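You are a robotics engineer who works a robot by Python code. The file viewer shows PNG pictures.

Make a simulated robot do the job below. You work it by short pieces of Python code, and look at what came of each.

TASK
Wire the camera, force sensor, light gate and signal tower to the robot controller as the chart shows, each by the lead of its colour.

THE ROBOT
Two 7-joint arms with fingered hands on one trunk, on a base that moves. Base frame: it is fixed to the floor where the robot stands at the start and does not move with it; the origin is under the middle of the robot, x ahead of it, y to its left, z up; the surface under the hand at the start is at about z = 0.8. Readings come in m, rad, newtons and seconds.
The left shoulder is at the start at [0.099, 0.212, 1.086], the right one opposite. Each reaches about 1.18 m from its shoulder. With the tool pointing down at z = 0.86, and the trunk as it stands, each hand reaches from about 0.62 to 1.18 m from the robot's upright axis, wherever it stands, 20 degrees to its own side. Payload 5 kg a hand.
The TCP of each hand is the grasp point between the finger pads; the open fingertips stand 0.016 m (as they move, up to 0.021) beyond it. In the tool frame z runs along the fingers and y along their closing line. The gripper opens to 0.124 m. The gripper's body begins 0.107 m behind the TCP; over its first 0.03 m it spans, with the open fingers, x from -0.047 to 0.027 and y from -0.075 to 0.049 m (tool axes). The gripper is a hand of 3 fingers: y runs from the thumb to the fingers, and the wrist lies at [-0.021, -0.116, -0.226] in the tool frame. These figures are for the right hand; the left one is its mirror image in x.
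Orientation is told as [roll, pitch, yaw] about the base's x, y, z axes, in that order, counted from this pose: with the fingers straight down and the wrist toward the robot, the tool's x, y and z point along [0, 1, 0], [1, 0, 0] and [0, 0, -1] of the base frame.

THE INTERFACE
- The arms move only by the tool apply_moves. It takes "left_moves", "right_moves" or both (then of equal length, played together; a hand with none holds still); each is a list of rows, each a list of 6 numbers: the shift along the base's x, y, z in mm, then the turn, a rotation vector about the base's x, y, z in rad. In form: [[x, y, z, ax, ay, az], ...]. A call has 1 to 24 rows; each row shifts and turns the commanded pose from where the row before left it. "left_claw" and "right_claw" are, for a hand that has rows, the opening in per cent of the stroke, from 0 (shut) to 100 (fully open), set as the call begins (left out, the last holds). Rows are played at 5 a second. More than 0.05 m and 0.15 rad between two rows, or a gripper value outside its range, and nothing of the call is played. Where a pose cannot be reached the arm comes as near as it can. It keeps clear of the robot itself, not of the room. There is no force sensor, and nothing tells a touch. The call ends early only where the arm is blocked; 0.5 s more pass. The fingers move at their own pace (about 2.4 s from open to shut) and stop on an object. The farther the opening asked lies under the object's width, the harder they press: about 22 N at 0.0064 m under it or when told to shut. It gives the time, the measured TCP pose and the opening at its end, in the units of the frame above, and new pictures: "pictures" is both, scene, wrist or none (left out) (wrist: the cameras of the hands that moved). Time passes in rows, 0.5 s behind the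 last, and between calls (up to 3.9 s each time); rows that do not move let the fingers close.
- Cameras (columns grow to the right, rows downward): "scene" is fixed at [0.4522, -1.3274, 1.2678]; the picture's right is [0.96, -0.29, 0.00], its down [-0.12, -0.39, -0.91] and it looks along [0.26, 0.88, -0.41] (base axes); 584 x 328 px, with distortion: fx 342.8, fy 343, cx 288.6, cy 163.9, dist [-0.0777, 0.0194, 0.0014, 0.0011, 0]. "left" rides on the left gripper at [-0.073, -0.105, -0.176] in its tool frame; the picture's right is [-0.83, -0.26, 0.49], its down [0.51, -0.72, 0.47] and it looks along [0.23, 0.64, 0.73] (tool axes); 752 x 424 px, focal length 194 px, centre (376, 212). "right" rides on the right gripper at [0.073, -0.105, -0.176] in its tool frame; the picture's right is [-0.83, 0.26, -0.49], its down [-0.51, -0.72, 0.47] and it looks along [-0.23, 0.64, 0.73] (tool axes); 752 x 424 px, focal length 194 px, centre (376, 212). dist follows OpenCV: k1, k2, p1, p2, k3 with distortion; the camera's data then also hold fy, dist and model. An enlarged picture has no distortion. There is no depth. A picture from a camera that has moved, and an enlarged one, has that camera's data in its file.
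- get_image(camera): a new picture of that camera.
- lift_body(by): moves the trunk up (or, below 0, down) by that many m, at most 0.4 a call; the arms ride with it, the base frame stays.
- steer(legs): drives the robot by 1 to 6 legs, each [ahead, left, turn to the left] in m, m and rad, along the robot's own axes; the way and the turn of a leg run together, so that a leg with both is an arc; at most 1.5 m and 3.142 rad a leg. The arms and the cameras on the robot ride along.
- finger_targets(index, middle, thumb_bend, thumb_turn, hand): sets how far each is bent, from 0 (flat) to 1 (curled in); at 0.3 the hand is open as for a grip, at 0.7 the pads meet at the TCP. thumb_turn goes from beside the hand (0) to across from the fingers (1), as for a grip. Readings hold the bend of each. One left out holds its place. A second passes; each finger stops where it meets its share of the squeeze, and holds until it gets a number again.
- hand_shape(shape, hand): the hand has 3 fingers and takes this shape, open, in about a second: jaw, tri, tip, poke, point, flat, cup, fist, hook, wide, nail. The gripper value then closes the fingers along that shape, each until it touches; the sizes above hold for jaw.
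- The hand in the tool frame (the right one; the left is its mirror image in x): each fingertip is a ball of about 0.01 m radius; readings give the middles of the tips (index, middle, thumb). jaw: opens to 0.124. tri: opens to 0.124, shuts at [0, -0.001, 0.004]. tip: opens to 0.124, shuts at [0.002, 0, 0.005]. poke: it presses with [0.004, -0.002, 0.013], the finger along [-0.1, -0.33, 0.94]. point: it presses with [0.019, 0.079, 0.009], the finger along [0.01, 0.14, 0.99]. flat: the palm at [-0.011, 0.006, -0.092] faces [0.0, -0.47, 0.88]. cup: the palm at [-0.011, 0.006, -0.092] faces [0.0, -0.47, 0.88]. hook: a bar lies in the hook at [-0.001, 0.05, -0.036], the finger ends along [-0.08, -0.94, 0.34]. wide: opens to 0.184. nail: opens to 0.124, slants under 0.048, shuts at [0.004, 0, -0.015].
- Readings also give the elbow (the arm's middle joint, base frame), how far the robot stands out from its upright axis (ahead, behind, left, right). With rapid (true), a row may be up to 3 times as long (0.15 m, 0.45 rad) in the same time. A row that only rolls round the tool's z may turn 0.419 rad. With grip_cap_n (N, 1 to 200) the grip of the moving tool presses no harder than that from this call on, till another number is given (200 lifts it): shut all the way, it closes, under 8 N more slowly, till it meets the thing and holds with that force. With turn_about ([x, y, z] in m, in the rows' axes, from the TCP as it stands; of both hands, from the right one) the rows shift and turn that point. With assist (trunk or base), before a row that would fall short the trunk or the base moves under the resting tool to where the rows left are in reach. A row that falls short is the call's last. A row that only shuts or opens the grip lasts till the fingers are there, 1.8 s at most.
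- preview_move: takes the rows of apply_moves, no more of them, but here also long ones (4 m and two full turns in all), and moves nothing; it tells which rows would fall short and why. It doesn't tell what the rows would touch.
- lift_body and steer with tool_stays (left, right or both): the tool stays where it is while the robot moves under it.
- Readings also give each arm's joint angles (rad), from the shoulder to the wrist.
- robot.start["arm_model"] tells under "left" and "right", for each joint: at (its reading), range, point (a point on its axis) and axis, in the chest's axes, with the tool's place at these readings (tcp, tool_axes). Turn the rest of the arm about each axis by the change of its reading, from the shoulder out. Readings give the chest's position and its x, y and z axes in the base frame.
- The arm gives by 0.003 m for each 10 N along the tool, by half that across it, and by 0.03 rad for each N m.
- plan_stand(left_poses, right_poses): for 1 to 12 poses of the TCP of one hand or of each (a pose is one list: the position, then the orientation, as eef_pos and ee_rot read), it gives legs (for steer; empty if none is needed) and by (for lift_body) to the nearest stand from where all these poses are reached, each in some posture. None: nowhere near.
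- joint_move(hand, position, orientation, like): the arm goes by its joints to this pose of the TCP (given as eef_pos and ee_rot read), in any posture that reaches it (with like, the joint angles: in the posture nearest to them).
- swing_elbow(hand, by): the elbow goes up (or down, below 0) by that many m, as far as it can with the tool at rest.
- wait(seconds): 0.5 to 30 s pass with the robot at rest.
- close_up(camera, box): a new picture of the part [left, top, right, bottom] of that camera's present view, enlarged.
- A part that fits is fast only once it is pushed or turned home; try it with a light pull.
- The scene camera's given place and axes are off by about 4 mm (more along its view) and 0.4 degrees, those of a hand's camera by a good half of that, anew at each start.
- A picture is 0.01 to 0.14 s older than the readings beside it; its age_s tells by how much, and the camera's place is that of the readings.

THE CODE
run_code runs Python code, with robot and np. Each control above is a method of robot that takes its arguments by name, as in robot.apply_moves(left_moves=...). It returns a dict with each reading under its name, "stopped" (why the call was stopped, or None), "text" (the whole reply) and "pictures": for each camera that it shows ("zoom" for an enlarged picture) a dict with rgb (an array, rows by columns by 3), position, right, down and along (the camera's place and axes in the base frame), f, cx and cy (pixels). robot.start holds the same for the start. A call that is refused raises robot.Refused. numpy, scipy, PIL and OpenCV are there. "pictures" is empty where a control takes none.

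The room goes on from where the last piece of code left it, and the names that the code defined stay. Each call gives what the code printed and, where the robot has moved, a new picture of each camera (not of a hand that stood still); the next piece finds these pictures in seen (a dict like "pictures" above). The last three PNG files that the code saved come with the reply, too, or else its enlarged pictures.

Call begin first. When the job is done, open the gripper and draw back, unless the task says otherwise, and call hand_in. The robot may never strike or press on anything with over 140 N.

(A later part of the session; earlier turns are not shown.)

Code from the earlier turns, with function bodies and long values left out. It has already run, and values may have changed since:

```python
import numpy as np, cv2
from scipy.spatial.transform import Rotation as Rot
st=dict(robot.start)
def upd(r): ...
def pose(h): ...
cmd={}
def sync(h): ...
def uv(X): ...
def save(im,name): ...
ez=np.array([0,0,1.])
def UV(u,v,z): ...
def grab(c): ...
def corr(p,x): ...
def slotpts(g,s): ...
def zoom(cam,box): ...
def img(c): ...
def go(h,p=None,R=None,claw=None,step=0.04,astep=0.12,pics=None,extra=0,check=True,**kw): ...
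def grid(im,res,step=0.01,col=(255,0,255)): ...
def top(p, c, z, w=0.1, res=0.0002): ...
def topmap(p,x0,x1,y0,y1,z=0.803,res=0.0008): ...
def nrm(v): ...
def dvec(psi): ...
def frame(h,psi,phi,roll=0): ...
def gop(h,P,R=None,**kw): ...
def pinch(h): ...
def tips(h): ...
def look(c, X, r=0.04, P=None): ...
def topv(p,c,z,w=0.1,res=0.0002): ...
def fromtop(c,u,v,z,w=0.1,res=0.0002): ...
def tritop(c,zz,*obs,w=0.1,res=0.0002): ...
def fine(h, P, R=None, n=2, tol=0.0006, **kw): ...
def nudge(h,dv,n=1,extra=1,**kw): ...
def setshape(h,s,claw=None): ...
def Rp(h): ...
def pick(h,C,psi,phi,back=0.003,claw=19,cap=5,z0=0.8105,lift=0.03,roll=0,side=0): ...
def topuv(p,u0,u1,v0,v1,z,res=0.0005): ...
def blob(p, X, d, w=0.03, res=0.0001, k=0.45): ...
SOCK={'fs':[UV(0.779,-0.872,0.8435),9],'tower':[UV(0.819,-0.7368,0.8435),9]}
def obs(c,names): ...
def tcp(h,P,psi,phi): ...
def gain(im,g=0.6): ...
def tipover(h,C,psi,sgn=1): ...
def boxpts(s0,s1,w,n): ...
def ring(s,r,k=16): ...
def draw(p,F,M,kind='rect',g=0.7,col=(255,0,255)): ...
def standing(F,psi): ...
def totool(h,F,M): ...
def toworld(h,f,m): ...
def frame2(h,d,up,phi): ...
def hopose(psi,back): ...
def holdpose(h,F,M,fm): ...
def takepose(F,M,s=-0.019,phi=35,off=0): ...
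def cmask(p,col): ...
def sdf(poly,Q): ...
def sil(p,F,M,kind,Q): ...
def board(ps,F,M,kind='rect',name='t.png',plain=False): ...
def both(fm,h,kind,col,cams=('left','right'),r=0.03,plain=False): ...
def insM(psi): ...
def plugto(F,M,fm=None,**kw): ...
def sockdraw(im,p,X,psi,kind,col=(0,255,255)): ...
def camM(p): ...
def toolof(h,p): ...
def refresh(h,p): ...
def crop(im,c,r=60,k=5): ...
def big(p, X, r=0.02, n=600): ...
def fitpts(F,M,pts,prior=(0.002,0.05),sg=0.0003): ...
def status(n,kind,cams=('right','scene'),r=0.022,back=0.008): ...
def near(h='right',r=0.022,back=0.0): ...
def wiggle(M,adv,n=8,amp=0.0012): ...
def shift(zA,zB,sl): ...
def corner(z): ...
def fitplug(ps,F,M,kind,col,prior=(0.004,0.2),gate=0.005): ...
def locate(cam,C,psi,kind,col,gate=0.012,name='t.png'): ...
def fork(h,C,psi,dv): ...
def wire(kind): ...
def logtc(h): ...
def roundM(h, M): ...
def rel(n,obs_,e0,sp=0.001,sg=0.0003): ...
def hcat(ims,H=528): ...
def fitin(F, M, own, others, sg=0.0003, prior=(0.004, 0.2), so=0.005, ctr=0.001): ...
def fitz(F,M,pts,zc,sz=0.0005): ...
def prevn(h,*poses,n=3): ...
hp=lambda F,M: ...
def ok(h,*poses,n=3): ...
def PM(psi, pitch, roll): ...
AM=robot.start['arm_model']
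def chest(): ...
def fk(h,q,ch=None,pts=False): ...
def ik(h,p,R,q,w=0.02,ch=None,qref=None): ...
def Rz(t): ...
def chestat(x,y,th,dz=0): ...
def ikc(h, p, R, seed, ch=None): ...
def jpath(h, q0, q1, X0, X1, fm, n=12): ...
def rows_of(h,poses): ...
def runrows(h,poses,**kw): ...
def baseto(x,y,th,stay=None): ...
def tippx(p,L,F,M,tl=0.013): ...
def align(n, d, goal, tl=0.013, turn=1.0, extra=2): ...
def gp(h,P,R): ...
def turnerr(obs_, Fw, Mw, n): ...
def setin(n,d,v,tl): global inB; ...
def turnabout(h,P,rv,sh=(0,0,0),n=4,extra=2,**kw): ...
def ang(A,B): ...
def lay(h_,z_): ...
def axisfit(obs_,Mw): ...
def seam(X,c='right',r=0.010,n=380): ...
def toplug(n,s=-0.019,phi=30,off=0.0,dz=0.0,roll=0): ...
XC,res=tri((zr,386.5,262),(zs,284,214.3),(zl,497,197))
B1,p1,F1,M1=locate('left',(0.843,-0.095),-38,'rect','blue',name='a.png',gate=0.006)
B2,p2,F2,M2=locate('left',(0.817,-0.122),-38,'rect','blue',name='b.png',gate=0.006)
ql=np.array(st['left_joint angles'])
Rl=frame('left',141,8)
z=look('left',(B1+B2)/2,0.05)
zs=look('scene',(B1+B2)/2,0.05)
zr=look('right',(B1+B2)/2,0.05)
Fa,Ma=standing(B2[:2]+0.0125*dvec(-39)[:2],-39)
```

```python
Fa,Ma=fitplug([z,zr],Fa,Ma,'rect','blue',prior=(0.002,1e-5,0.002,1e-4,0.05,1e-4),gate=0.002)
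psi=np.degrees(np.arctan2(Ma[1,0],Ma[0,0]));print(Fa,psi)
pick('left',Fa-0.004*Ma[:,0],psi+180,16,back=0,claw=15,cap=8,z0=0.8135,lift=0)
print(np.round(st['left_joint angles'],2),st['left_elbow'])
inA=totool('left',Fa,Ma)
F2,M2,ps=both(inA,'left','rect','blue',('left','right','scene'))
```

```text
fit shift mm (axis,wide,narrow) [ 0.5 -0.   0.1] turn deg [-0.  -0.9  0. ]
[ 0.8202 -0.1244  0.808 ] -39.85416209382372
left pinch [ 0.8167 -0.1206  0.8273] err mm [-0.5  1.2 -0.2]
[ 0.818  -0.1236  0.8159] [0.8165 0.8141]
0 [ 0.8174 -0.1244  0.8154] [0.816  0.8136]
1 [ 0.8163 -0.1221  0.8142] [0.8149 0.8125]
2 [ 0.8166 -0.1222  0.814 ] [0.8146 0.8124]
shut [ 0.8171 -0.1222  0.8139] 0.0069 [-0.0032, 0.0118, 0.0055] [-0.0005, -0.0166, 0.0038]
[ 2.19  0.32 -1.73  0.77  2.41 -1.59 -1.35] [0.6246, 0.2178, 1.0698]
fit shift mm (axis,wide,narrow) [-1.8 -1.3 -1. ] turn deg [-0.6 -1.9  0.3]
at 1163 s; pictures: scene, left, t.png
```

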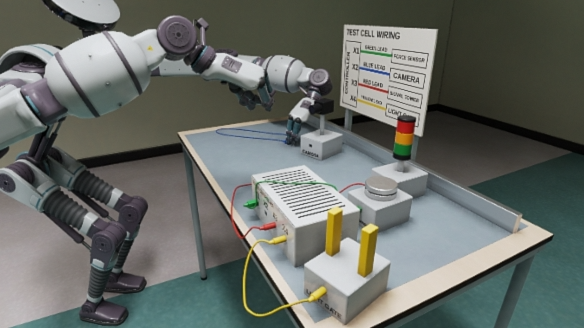

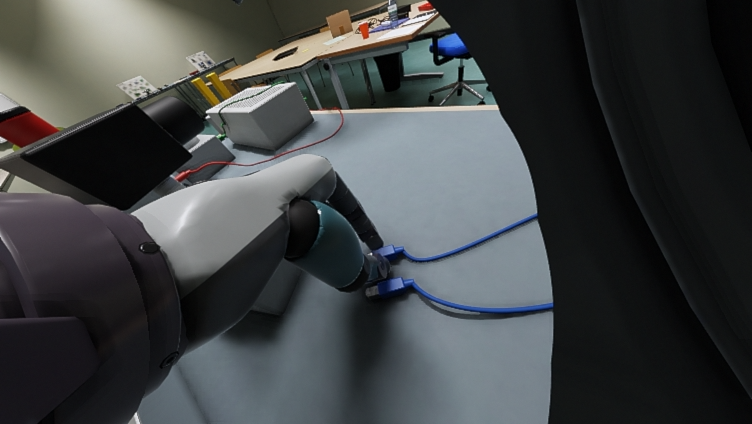

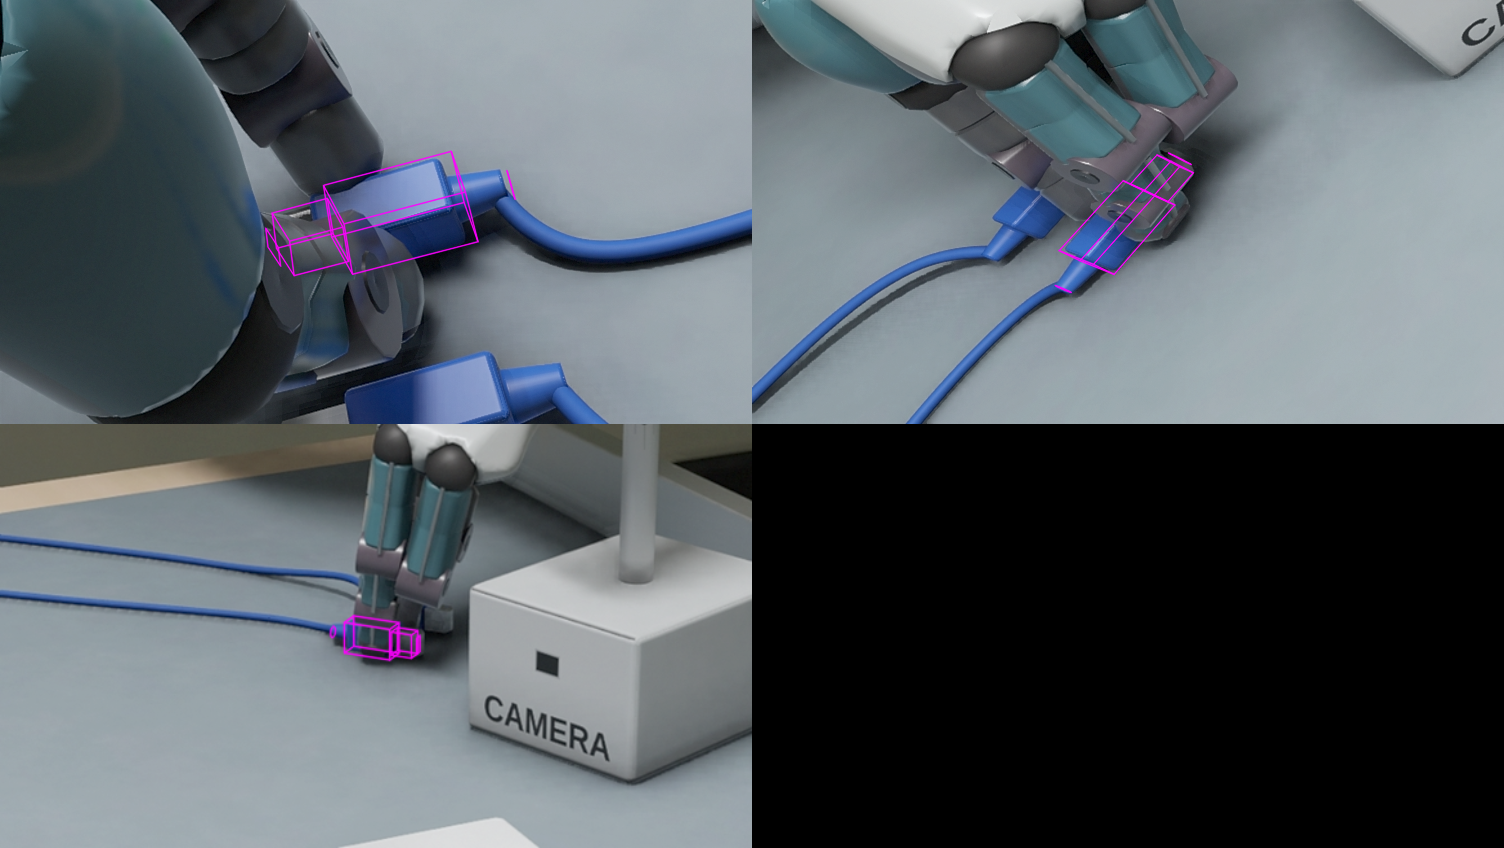

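```python
sync('left')
nudge('left',(0,0,0.03),n=4,extra=0)
lp=lambda F,M:holdpose('left',np.array(F),M,inA)
sM=lambda psi:standing((0,0),psi)[1]
go('left',*lp((0.74,-0.13,0.90),sM(-20)),step=0.015,astep=0.06)
go('left',*lp((0.68,-0.18,0.99),sM(25)),step=0.015,astep=0.08)
print(st['left_gripper_width'],np.round(st['left_joint angles'],2))
HF=np.array((0.70,-0.32,1.07));HM=hopose(62,28)
print(ok('left',lp(HF,HM)))
qr=np.array(st['right_joint angles']);print(qr.round(2))
for sd in (np.array([-0.43,2.34,0.55,2.04,2.38,1.23,-0.12]),qr*[1,1,1,1,1,-1,0]+[0,0,0,0,1,0,0]):
    for off in (0.075,0):
        q,e,m=ikc('right',*takepose(HF,HM,off=off),sd);print(q.round(2),round(e,3),round(m,2))
print(ok('right',takepose(HF+(-0.03,-0.2,0.05),HM,off=0.05),takepose(HF,HM,off=0.075),takepose(HF,HM)))
```

```text
0.0055 [ 2.71  0.66 -1.99  1.8   1.94 -0.65  0.42]
(True, 'every row is in reach')
[ 2.01  1.22 -1.04  1.87  1.34 -1.09  1.18]
[-0.18  1.98  0.63  2.32  2.52  0.95 -0.51] 0.002 0.2
[-0.49  2.08  0.92  2.18  2.52  0.95 -0.55] 0.001 0.34
[ 2.33  1.3  -1.78  2.32  2.61  0.8  -0.8 ] 0.002 0.2
[ 2.32  1.14 -1.83  2.18  2.56  0.85 -0.74] 0.002 0.3
(True, 'every row is in reach')
at 1169 s; pictures: scene, left
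```

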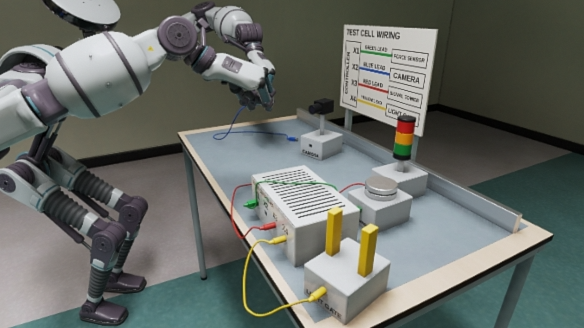

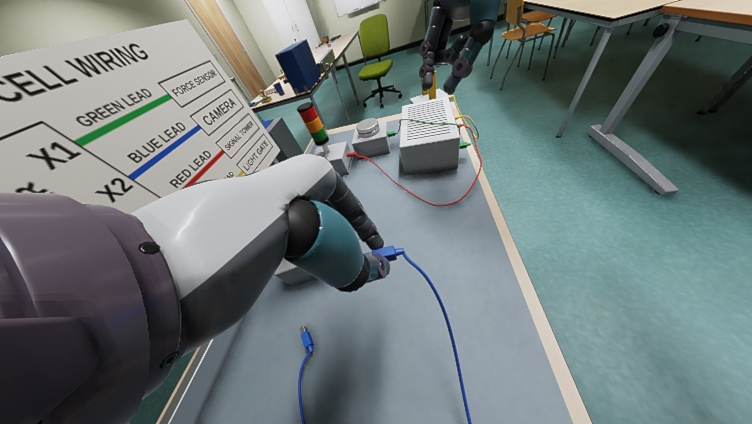

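```python
sync('right')
go('right',*takepose(HF+(-0.03,-0.2,0.05),HM,off=0.05),claw=23);print(np.round(st['right_joint angles'],2))
go('left',*lp(HF+(0,-0.03,0.03),HM),step=0.015,astep=0.06)
go('left',*lp(HF,HM),step=0.015,astep=0.06)
go('right',*takepose(HF,HM,off=0.085),step=0.025,extra=1);print(np.round(st['right_joint angles'],2),st['left_gripper_width'])
F2,M2,ps=both(inA,'left','rect','blue',('left','right','scene'))
print(F2-HF,np.degrees(Rot.from_matrix(HM.T@M2).as_rotvec()))
```

```text
[ 1.29  1.39 -0.52  1.99 -0.52 -0.23  2.31]
  track err mm [ 2.7 -0.7 -1.2] deg [-0.1 -0.2  0. ]
  track err mm [ 2.  -2.1 -1.3] deg [-0.1  0.1  0. ]
[ 1.43  1.24 -0.77  2.33 -0.33 -0.67  1.95] 0.0088
fit shift mm (axis,wide,narrow) [-1.2 -1.2 -1.3] turn deg [-2.7 -1.4  4.3]
[ 0.0006 -0.0001 -0.0005] [-2.8912 -1.2134  4.2782]
at 1179 s; pictures: scene, right, left, t.png
```

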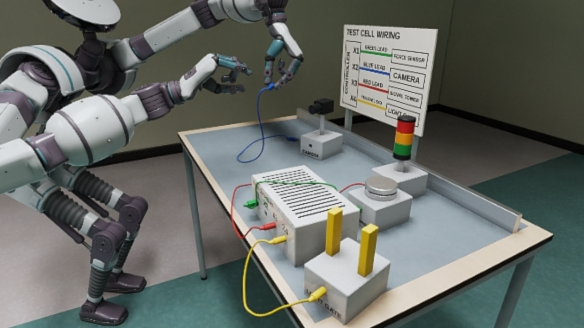

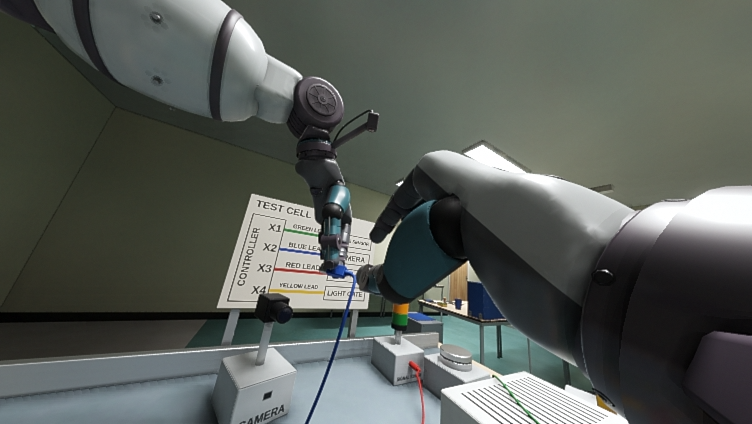

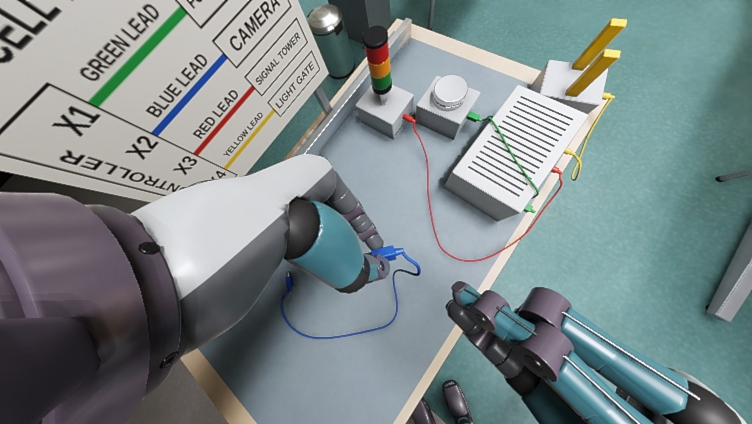

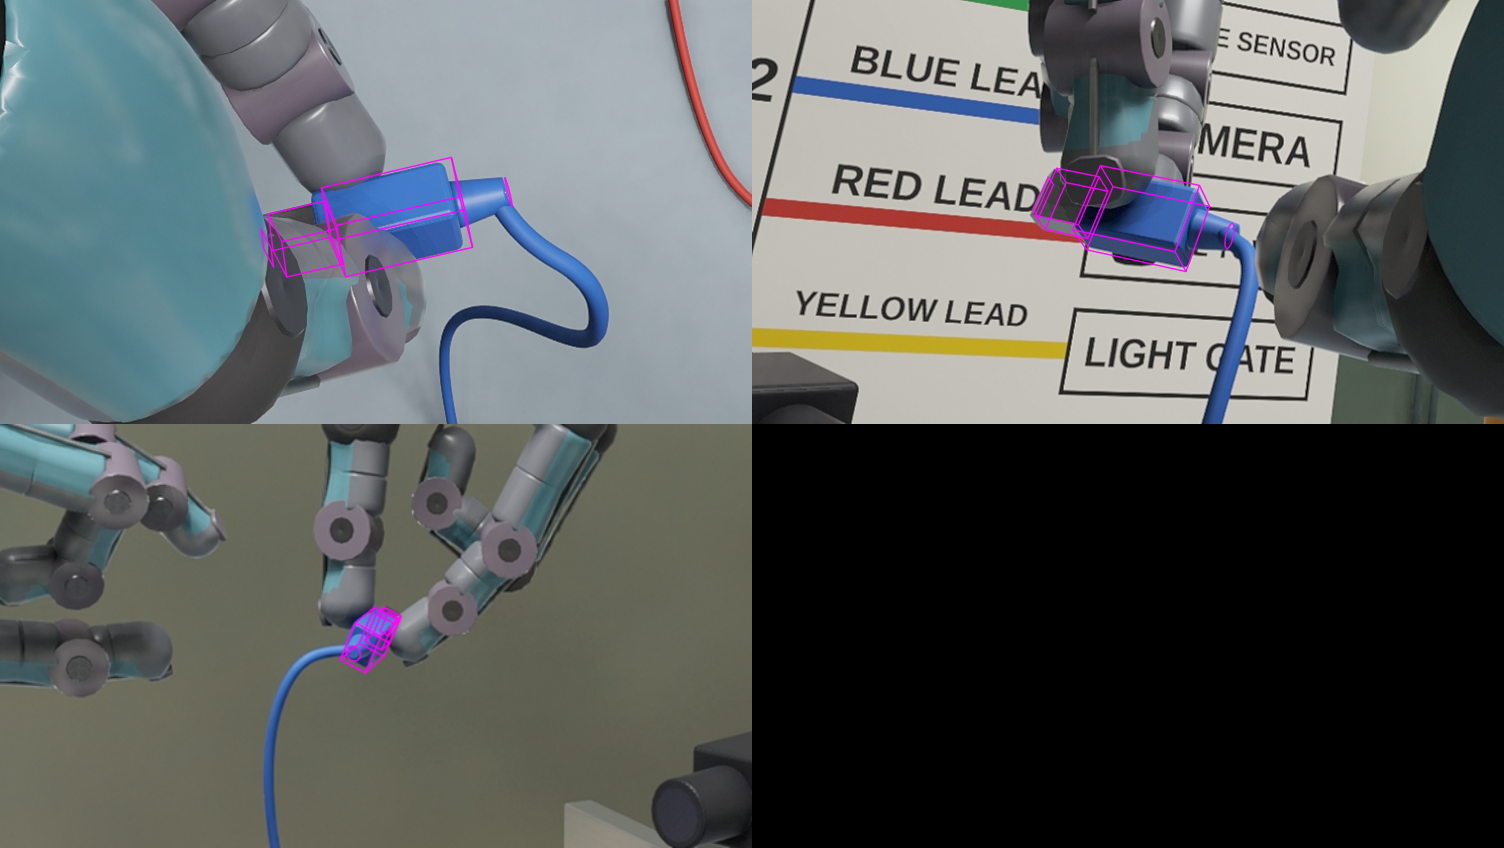

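```python
inA=totool('left',F2,M2)
def take2(F,M,t,s=-0.0195):
    p,R=takepose(F,M,s=s);return p+t*(-0.15*M[:,0]-M[:,2]),R
sync('right');go('right',*take2(F2,M2,0.06),step=0.012)
go('right',*take2(F2,M2,0.025),step=0.008,extra=2)
F3,M3,ps=both(inA,'left','rect','blue',('left','right','scene'))
print(F3-F2,np.degrees(Rot.from_matrix(M2.T@M3).as_rotvec()))
print(((tips('right')-F3)@M3*1000).round(1));print(((tips('left')-F3)@M3*1000).round(1))
```

```text
track err mm [-3.  -0.2 -0.6] deg [ 0.3  0.1 -0.2]
  track err mm [-3.5  1.1 -0.9] deg [ 0.2  0.  -0.2]
fit shift mm (axis,wide,narrow) [ 0.8 -0.3  0.2] turn deg [-0.8  1.1  2.3]
[0.0004 0.0006 0.0002] [-0.8284  1.05    2.2976]
[[-24.4  23.2 -28. ]
 [-68.9  -7.6 -72. ]
 [-23.9 -25.8 -28.4]]
[[ -3.3   5.9  13.5]
 [ 35.8  66.1  -4.7]
 [ -3.3   6.  -14. ]]
at 1182 s; pictures: scene, right, t.png
```

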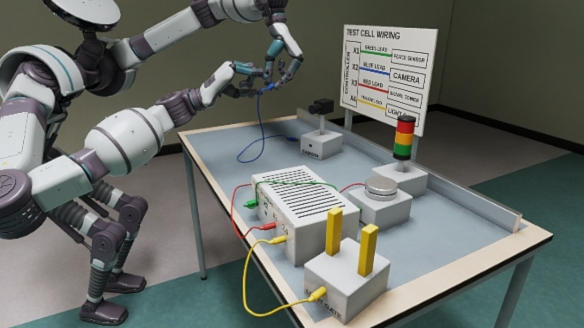

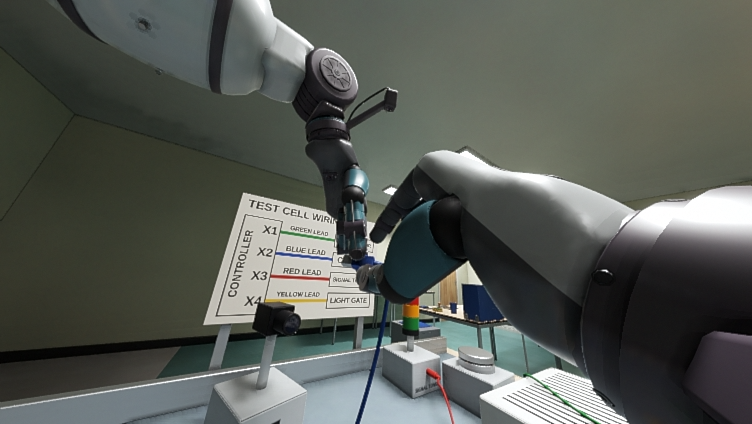

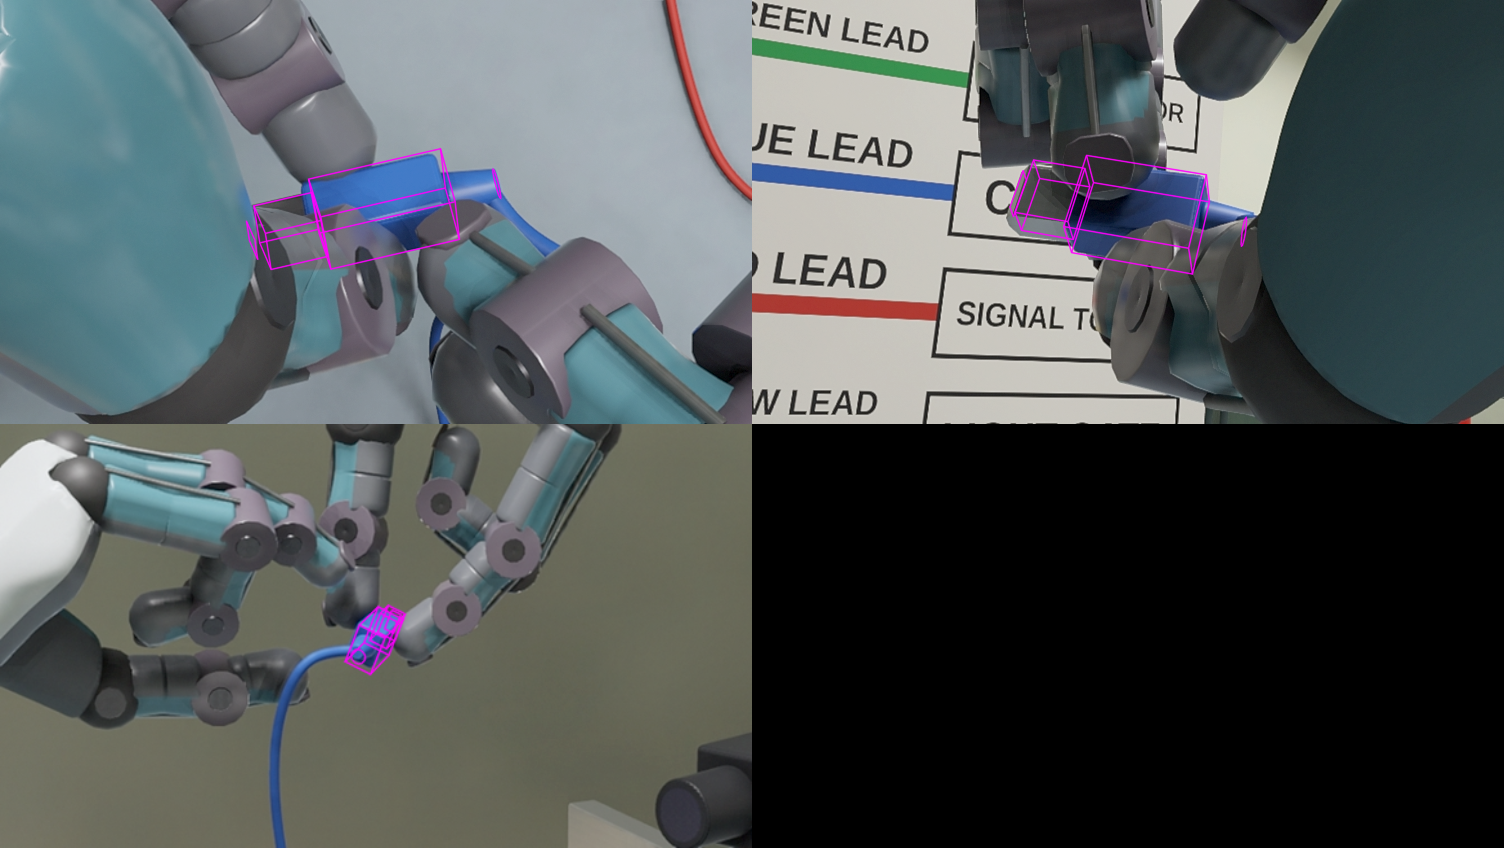

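```python
F3=(F2+F3)/2;M3=M2@Rot.from_rotvec(np.radians([-0.4,0.5,0])).as_matrix()
def tipsin(F,M): return ((tips('right')[[0,2]]-F)@M)
e_=np.array([-0.0205,0,-0.008])-tipsin(F3,M3).mean(0);nudge('right',M3@e_,n=4,extra=2)
e_=np.array([-0.020,0,0])-tipsin(F3,M3).mean(0);nudge('right',M3@e_,n=3,extra=2)
print((tipsin(F3,M3)*1000).round(1))
F4,M4_,ps=both(inA,'left','rect','blue',('left','right','scene'))
```

```text
[[-21.7  25.9   1.7]
 [-19.1 -23.1   1.5]]
fit shift mm (axis,wide,narrow) [ 2.1  0.6 -0.4] turn deg [-0.1  0.5  0.8]
at 1184 s; pictures: scene, right, t.png
```

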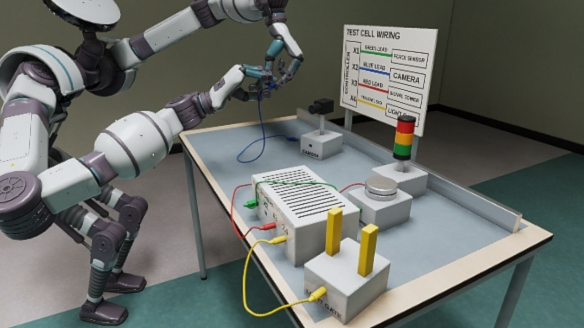

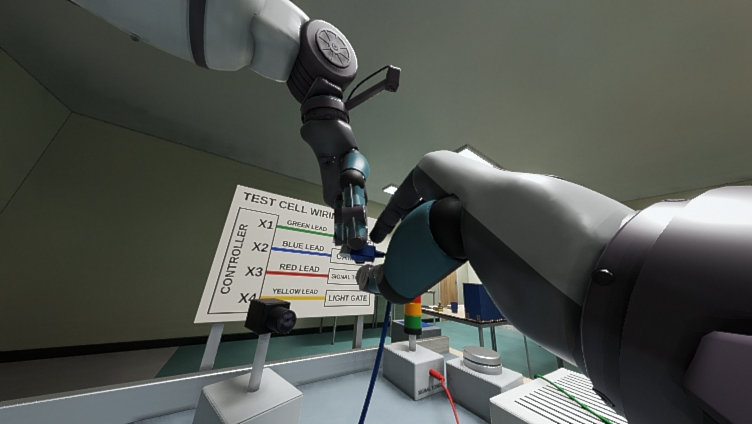

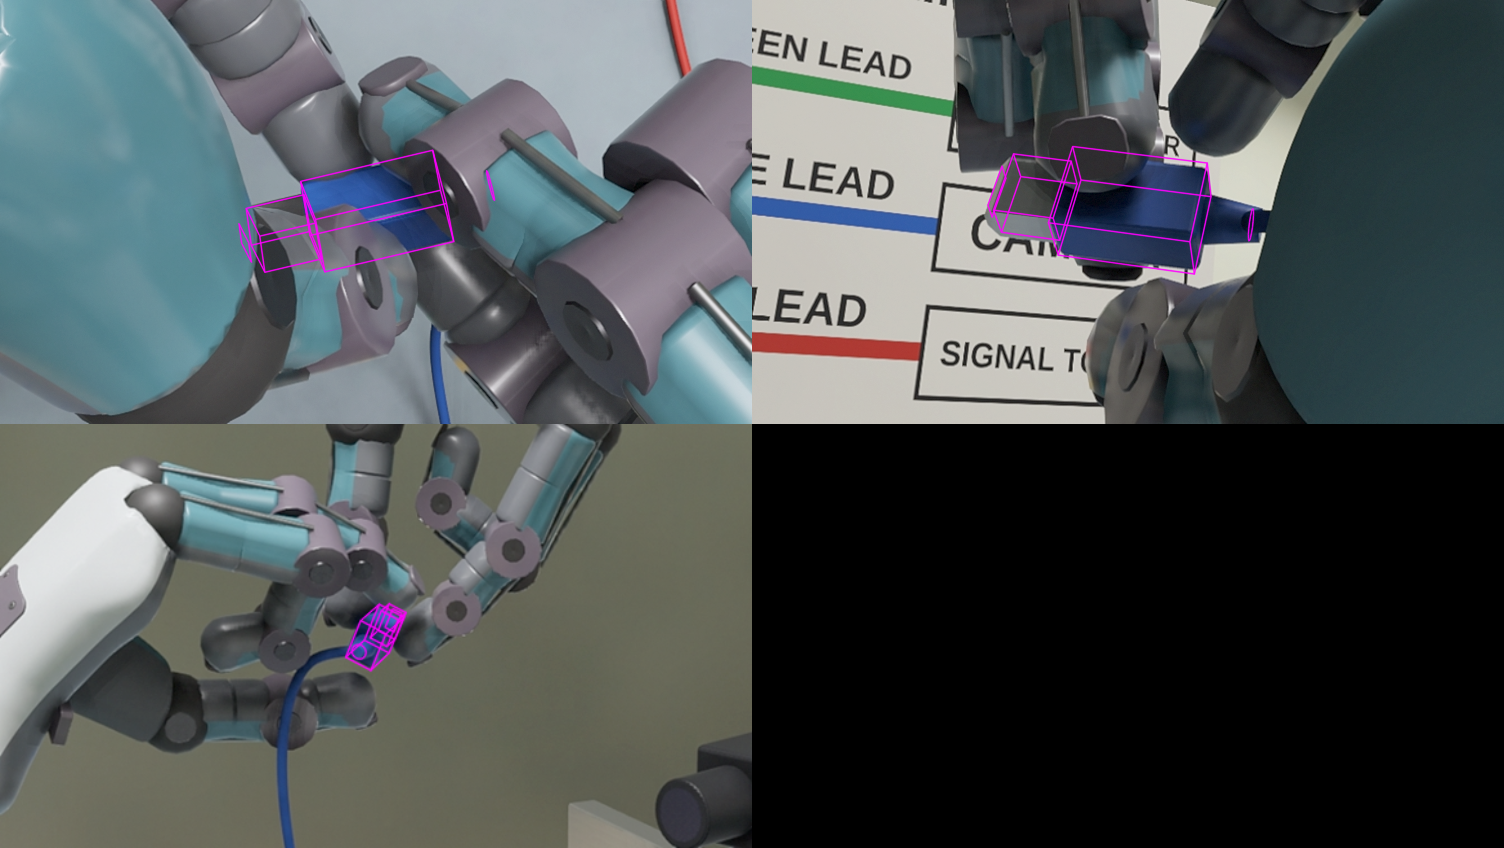

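```python
nudge('right',M3@np.array([0.003,-0.0005,-0.001]),n=2,extra=2)
nudge('right',(0,0,0),extra=6,right_claw=0,grip_cap_n=8)
print((tipsin(F4,M4_)*1000).round(1),st['right_gripper_width'],st['left_gripper_width'])
w_=st['right_gripper_width']
inB=totool('right',F4,M4_)
if 0.009<w_<0.017:
    nudge('left',(0,0,0),extra=4,left_claw=20)
    sync('left');Rl=cmd['left'][1]
    nudge('left',-0.05*Rl[:,2]+0.015*M3[:,0],n=5,extra=1)
    nudge('right',(0,0,0),extra=3,right_claw=0,grip_cap_n=20)
    print(st['right_gripper_width'],st['right_fingertips'])
F5,M5,ps=both(inB,'right','rect','blue',('left','right','scene'))
```

```text
[[-18.5  13.2  -0.1]
 [-19.9 -17.5  -1.3]] 0.0085 0.0065
fit shift mm (axis,wide,narrow) [-0.2 -1.7  1.9] turn deg [ 3.   1.7 -8.1]
at 1191 s; pictures: scene, right, t.png
```

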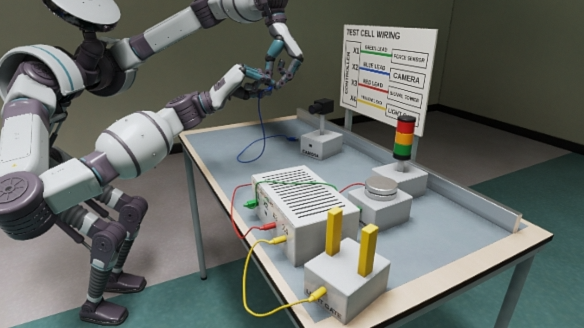

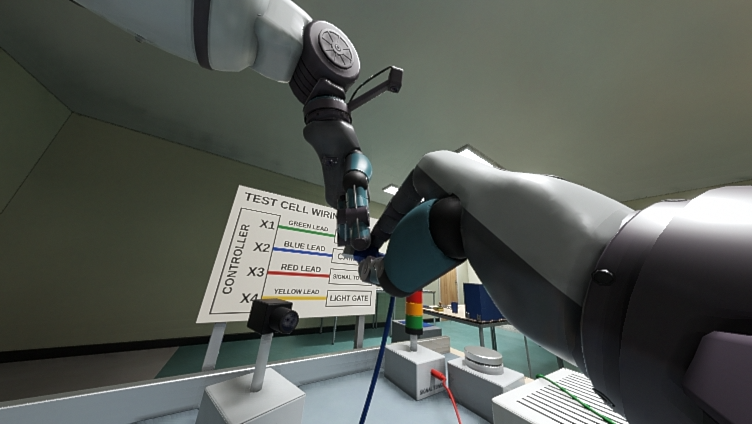

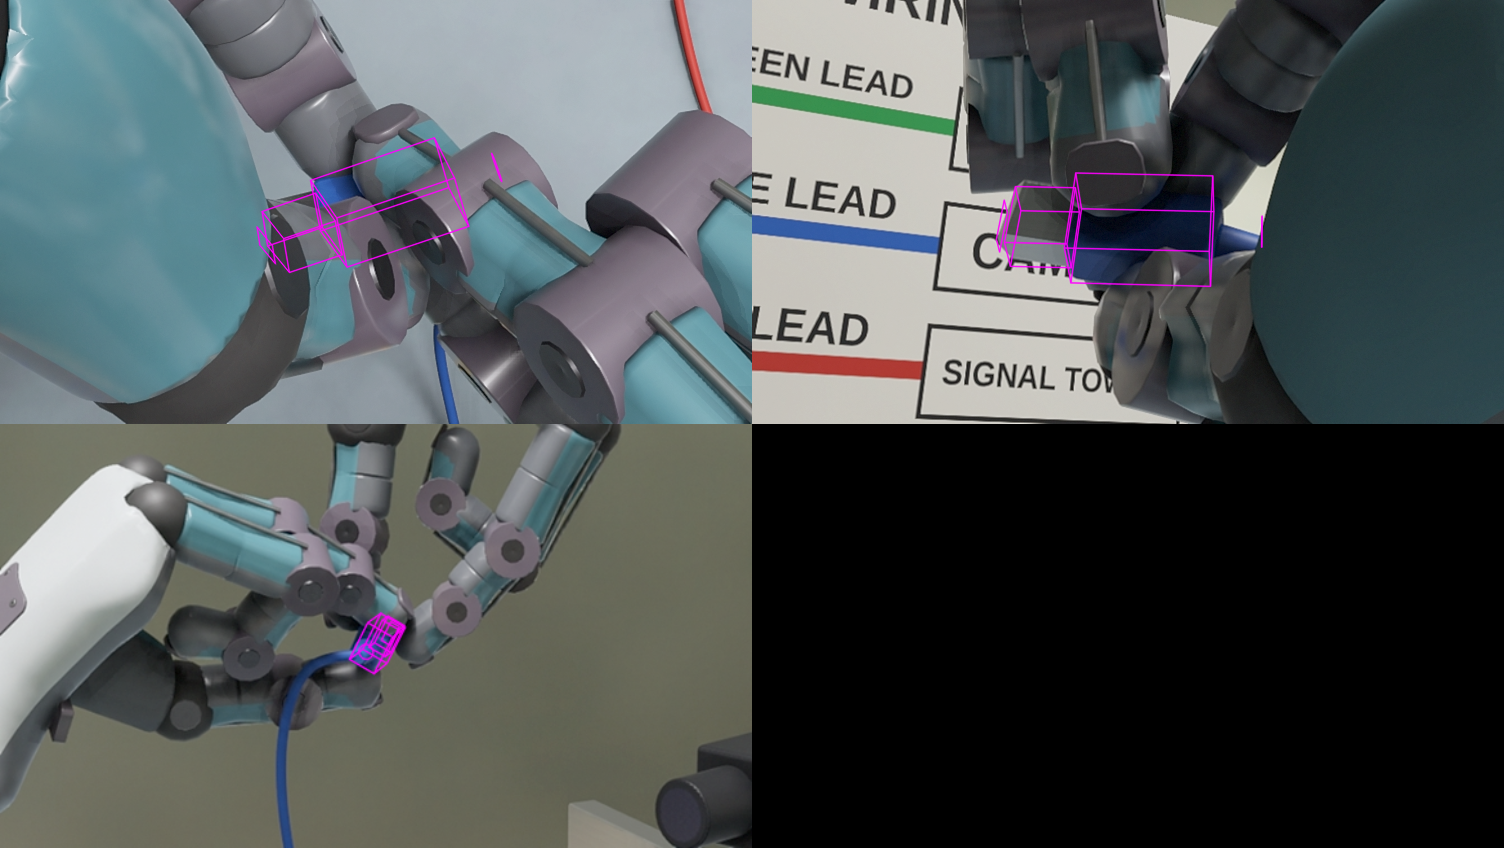

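```python
import inspect
F,M=toworld('right',*inB)
ps=[look(c,F,0.04) for c in ('left','right','scene')]
save(np.hstack([gain(big(p,F,0.04,528)['rgb'],0.7) for p in ps]),'t.png')
print(st['left_gripper_width'],st['right_gripper_width'],tipsin(F,M)*1000)
```

```text
0.0065 0.0085 [[-18.4568  13.2072  -0.0844]
 [-19.8626 -17.4559  -1.2713]]
at 1191 s; pictures: t.png
```

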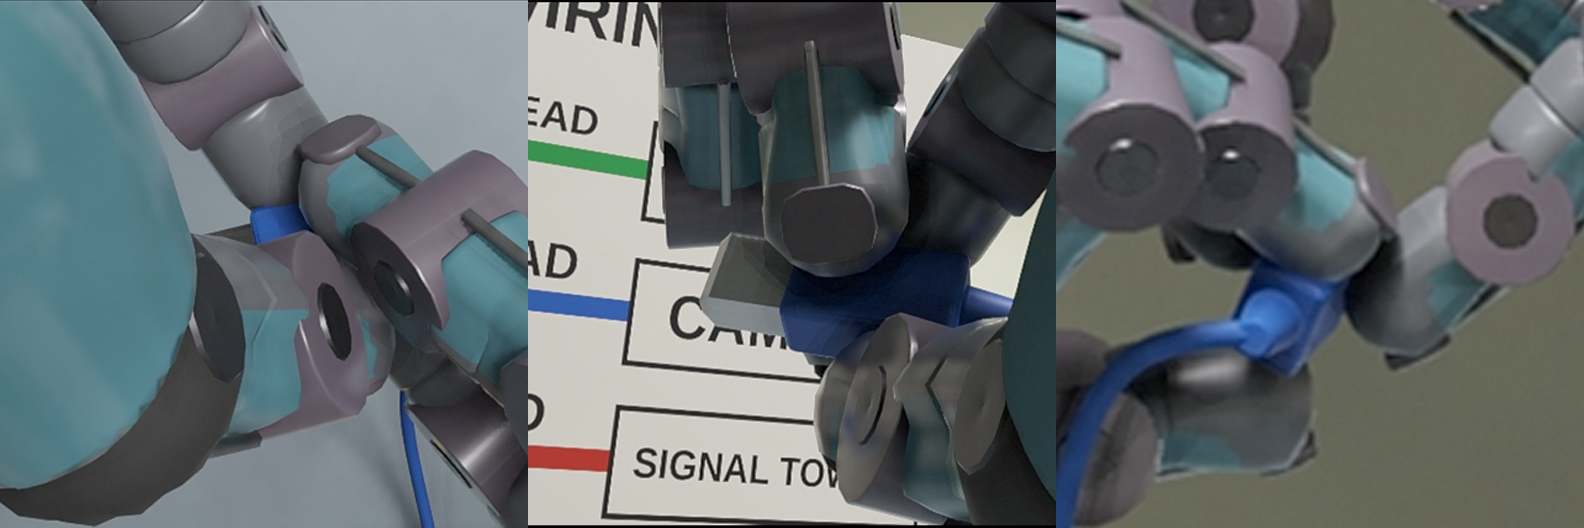

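```python
nudge('left',(0,0,0),extra=4,left_claw=20)
print(st['left_gripper_width'],st['right_gripper_width'])
Rl=cmd['left'][1]
F,M=toworld('right',*inB)
nudge('left',-0.05*Rl[:,2]+0.015*M[:,0],n=4)
nudge('right',(0,0,0),extra=2,right_claw=0,grip_cap_n=20)
print(st['left_gripper_width'],st['right_gripper_width'])
F2,M2,ps=both(inB,'right','rect','blue',('right','left','scene'))
print(tipsin(F2,M2)*1000)
```

```text
0.0228 0.0083
0.0228 0.0092
fit shift mm (axis,wide,narrow) [-0.2 -3.9  1. ] turn deg [ -8.9   3.6 -15.4]
[[-19.6731  15.9724  -1.4633]
 [-18.9398 -14.1501  -1.9983]]
at 1195 s; pictures: scene, left, t.png
```

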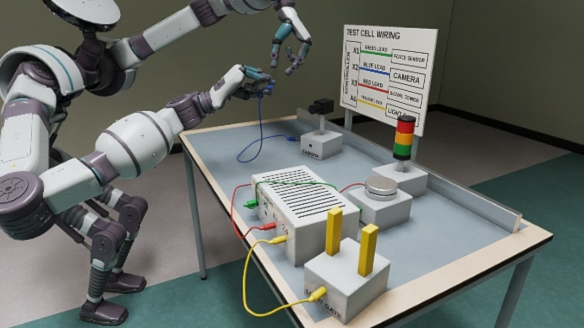

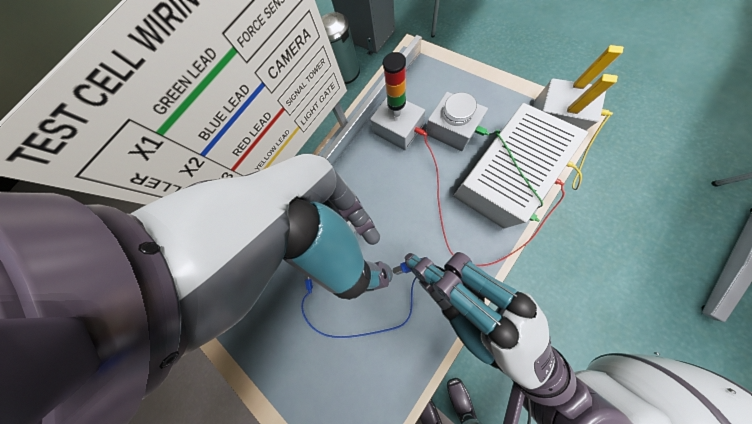

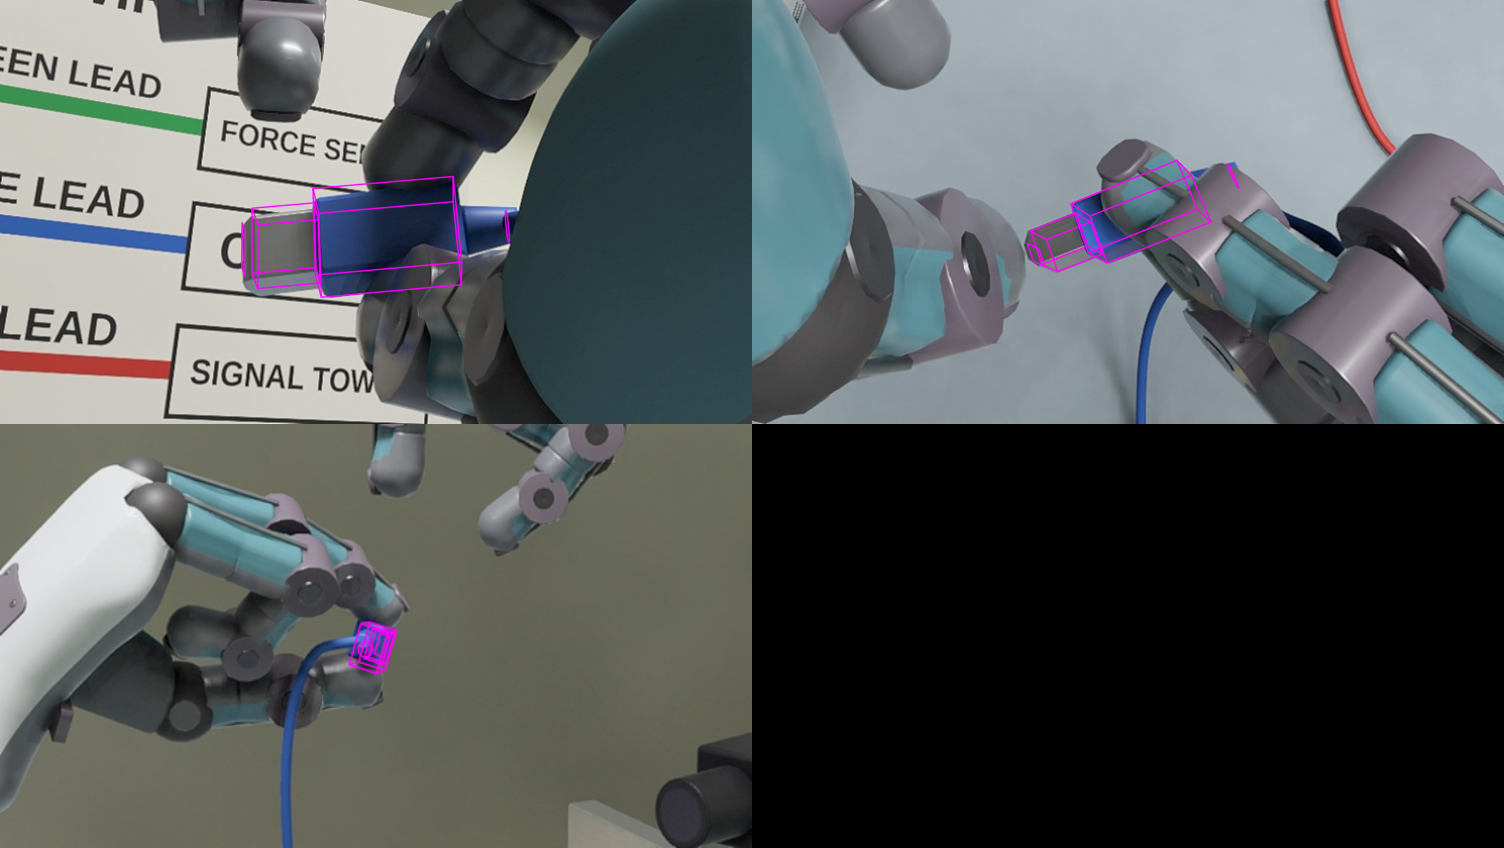

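```python
inB=totool('right',F2,M2)
print('plug in pinch frame',np.degrees(Rot.from_matrix((frame2('right',M2[:,0],-M2[:,2],35)).T@pose('right')[1]).as_rotvec()).round(1))
Xs,psi=SOCK['CAM'];Mi=insM(psi);a=Mi[:,0]
q=np.array(st['right_joint angles']);print(q.round(2));print(np.array(AM['right']['range']).round(2).tolist())
for s in (-0.08,-0.02,0.0):
    p,R=hp(Xs+s*a,Mi);x,er,mg=ikc('right',p,R,q);print(s,x.round(2),round(er,3),round(mg,2))
print(ok('right',hp(Xs-0.10*a+0.10*ez,Mi),hp(Xs-0.04*a,Mi),hp(Xs,Mi)))
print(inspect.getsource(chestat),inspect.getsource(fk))
zb=look('left',np.array([0.8357,-0.0856,0.808]),0.05)
zs=look('scene',np.array([0.8,-0.17,0.82]),0.16)
save(np.hstack([zb['rgb'][:328],zs['rgb'][:328]]),'t.png')
```

```text
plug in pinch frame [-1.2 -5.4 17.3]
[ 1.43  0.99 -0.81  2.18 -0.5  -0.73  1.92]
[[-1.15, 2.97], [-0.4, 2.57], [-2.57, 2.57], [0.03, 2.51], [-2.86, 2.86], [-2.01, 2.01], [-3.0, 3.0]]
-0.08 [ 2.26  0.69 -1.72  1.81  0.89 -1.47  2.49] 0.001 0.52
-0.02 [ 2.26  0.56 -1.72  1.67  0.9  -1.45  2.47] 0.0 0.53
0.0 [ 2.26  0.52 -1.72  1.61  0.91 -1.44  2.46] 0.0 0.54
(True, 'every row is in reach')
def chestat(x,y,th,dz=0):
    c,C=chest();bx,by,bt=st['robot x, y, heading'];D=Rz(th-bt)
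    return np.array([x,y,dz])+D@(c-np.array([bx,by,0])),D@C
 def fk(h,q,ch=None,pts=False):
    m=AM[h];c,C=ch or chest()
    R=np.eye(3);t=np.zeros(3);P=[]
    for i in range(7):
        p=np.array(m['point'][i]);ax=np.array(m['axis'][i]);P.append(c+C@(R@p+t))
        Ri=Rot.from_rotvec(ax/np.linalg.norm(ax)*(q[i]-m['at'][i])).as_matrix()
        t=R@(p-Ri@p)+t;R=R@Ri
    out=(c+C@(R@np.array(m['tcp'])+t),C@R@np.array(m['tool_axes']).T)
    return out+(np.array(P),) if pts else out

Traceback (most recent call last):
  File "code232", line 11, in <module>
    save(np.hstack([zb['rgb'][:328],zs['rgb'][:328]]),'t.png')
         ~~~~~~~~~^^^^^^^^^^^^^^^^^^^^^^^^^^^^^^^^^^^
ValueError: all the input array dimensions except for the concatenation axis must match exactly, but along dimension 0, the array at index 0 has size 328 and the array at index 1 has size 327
at 1195 s; pictures: scene, 2007_zoom.png, 2008_zoom.png
```

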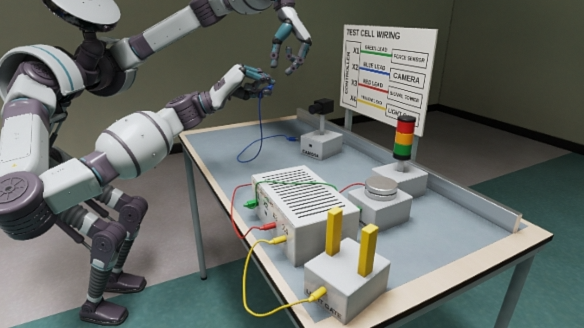

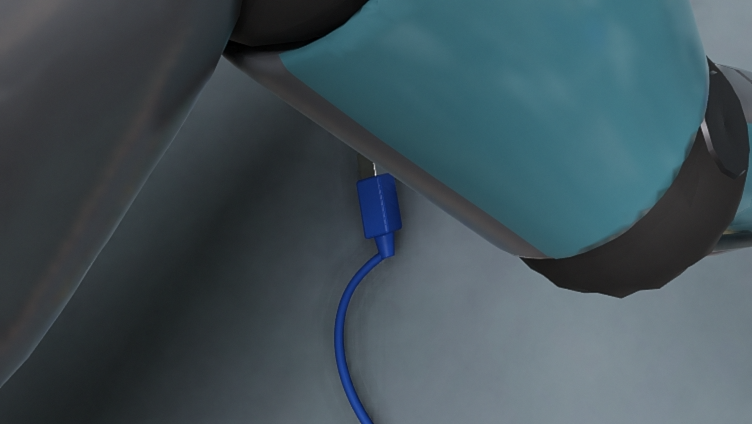

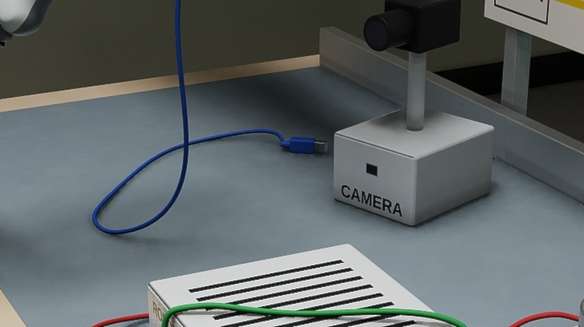

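```python
Xs,psi=SOCK['CAM'];Mi=insM(psi);a=Mi[:,0]
cL=np.array([-0.073,-0.105,-0.176]);cr=np.array([-0.83,-0.26,0.49]);cd=np.array([0.51,-0.72,0.47]);ca=np.array([0.23,0.64,0.73])
def lview(p,R,X):
    d=R.T@(X-p)-cL;return np.array([376+194*(d@cr)/(d@ca),212+194*(d@cd)/(d@ca)]),d@ca
ql=np.array(st['left_joint angles']);print(ql.round(2),pose('left')[0],st['left_elbow'])
pr,Rr=hp(Xs-0.02*a,Mi);qr=ikc('right',pr,Rr,q)[0];PR=fk('right',qr,pts=True)[2];print(PR.round(3),pr, pr+Rr@np.array([0.073,-0.105,-0.176]))
res=[]
for az in (120,135):
  for dist,hh in ((0.28,0.14),(0.32,0.2)):
    Cl=Xs+dist*dvec(az)+hh*ez
    for ps_ in range(-180,-39,20):
      for ph in (10,30,50):
        for ro in (-40,-20,0,20,40):
            R=frame('left',ps_,ph,ro);p=Cl-R@cL
            px,dep=lview(p,R,Xs)
            if dep<0.05 or not(460<px[0]<680 and 50<px[1]<380) or p[2]<0.875: continue
            x,er,mg=ikc('left',p,R,ql)
            if er<0.01 and mg>0.2: res.append((round(mg,2),az,dist,ps_,ph,ro,p.round(3).tolist(),px.round().tolist(),x.round(2).tolist()))
res.sort(reverse=True)
for r_ in res[:25]: print(r_)
print(len(res))
```

```text
[ 2.68  0.18 -1.78  1.06  2.   -1.4   0.95] [ 0.7353 -0.3074  1.1218] [0.5679, 0.1659, 1.296]
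[[ 0.032 -0.053  1.084]
 [ 0.003 -0.131  1.084]
 [ 0.09  -0.245  1.091]
 [ 0.322 -0.489  1.102]
 [ 0.45  -0.42   1.086]
 [ 0.669 -0.219  1.048]
 [ 0.694 -0.244  1.006]] [ 0.8081 -0.293   0.8487] [ 0.7757 -0.2152  1.0493]
(np.float64(0.77), 120, 0.28, -140, 10, 40, [0.873, -0.151, 0.919], [462.0, 257.0], [1.74, 0.81, -1.11, 1.74, 0.64, -0.38, 0.82])
(np.float64(0.75), 120, 0.28, -120, 30, 40, [0.876, -0.144, 0.915], [466.0, 278.0], [1.49, 0.72, -0.82, 1.77, 0.5, -0.46, 1.0])
(np.float64(0.73), 120, 0.28, -100, 50, 40, [0.884, -0.139, 0.927], [468.0, 322.0], [1.23, 0.47, -0.43, 1.79, 0.41, -0.52, 0.95])
(np.float64(0.67), 120, 0.32, -140, 10, 40, [0.853, -0.117, 0.979], [470.0, 278.0], [1.88, 0.92, -1.2, 1.84, 0.69, -0.4, 0.9])
(np.float64(0.66), 120, 0.28, -120, 10, 40, [0.905, -0.087, 0.919], [546.0, 243.0], [1.85, 0.89, -1.3, 1.85, 0.1, -0.69, 1.48])
(np.float64(0.64), 120, 0.32, -120, 30, 40, [0.856, -0.11, 0.975], [467.0, 301.0], [1.61, 0.86, -0.91, 1.88, 0.53, -0.49, 1.14])
(np.float64(0.64), 120, 0.28, -100, 30, 40, [0.905, -0.079, 0.915], [560.0, 291.0], [1.79, 0.9, -1.29, 1.87, -0.09, -0.77, 1.87])
(np.float64(0.63), 120, 0.28, -80, 50, 40, [0.911, -0.071, 0.927], [573.0, 371.0], [1.8, 0.89, -1.35, 1.88, -0.33, -0.91, 2.3])
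(np.float64(0.61), 120, 0.32, -100, 50, 40, [0.864, -0.104, 0.987], [463.0, 347.0], [1.28, 0.6, -0.46, 1.9, 0.42, -0.6, 1.1])
(np.float64(0.58), 120, 0.32, -120, 10, 20, [0.855, -0.035, 0.914], [510.0, 195.0], [2.25, 0.99, -1.67, 1.93, 0.68, -0.77, 1.31])
(np.float64(0.57), 120, 0.32, -120, 10, 40, [0.885, -0.052, 0.979], [554.0, 269.0], [1.99, 0.99, -1.36, 1.95, 0.22, -0.71, 1.46])
(np.float64(0.56), 135, 0.28, -120, 10, 40, [0.847, -0.131, 0.919], [480.0, 253.0], [1.96, 0.85, -1.46, 1.95, 0.02, -0.84, 1.63])
(np.float64(0.54), 135, 0.28, -100, 30, 40, [0.847, -0.124, 0.915], [486.0, 280.0], [1.94, 0.85, -1.5, 1.97, -0.13, -0.95, 2.01])
(np.float64(0.54), 120, 0.32, -100, 30, 40, [0.885, -0.045, 0.975], [560.0, 320.0], [1.91, 1.0, -1.33, 1.98, 0.04, -0.8, 1.85])
(np.float64(0.53), 135, 0.28, -80, 50, 40, [0.853, -0.116, 0.927], [489.0, 330.0], [1.84, 0.83, -1.44, 1.98, -0.33, -1.08, 2.3])
(np.float64(0.52), 120, 0.32, -100, 30, 20, [0.85, -0.038, 0.909], [521.0, 247.0], [2.07, 1.02, -1.52, 1.99, 0.46, -0.84, 1.78])
(np.float64(0.48), 120, 0.32, -80, 50, 20, [0.86, -0.042, 0.924], [518.0, 327.0], [1.93, 1.0, -1.42, 2.03, 0.14, -0.97, 2.28])
(np.float64(0.48), 120, 0.32, -100, 10, 20, [0.859, 0.026, 0.914], [620.0, 191.0], [2.27, 1.02, -1.69, 2.03, 0.53, -1.11, 1.6])
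(np.float64(0.47), 135, 0.28, -100, 10, 40, [0.855, -0.06, 0.919], [574.0, 240.0], [2.27, 0.85, -1.85, 2.05, 0.02, -1.26, 1.94])
(np.float64(0.46), 135, 0.28, -80, 30, 40, [0.853, -0.052, 0.915], [592.0, 298.0], [1.59, 0.79, -1.09, 2.06, -0.22, -1.33, 1.78])
(np.float64(0.44), 135, 0.32, -120, 10, 40, [0.819, -0.103, 0.979], [488.0, 275.0], [2.08, 0.93, -1.48, 2.07, 0.14, -0.89, 1.6])
(np.float64(0.44), 120, 0.32, -80, 50, 0, [0.81, -0.051, 0.875], [499.0, 269.0], [1.96, 1.0, -1.46, 2.07, 0.49, -0.99, 2.3])
(np.float64(0.43), 120, 0.32, -80, 30, 20, [0.855, 0.021, 0.909], [635.0, 290.0], [2.24, 1.02, -1.73, 2.08, 0.36, -1.19, 2.11])
(np.float64(0.41), 135, 0.32, -100, 30, 40, [0.819, -0.095, 0.975], [487.0, 304.0], [2.03, 0.93, -1.49, 2.1, -0.01, -0.99, 1.95])
(np.float64(0.4), 135, 0.32, -80, 50, 40, [0.825, -0.087, 0.987], [484.0, 357.0], [2.0, 0.92, -1.52, 2.11, -0.21, -1.14, 2.3])
37
at 1195 s; pictures: none, as the robot has not moved
```

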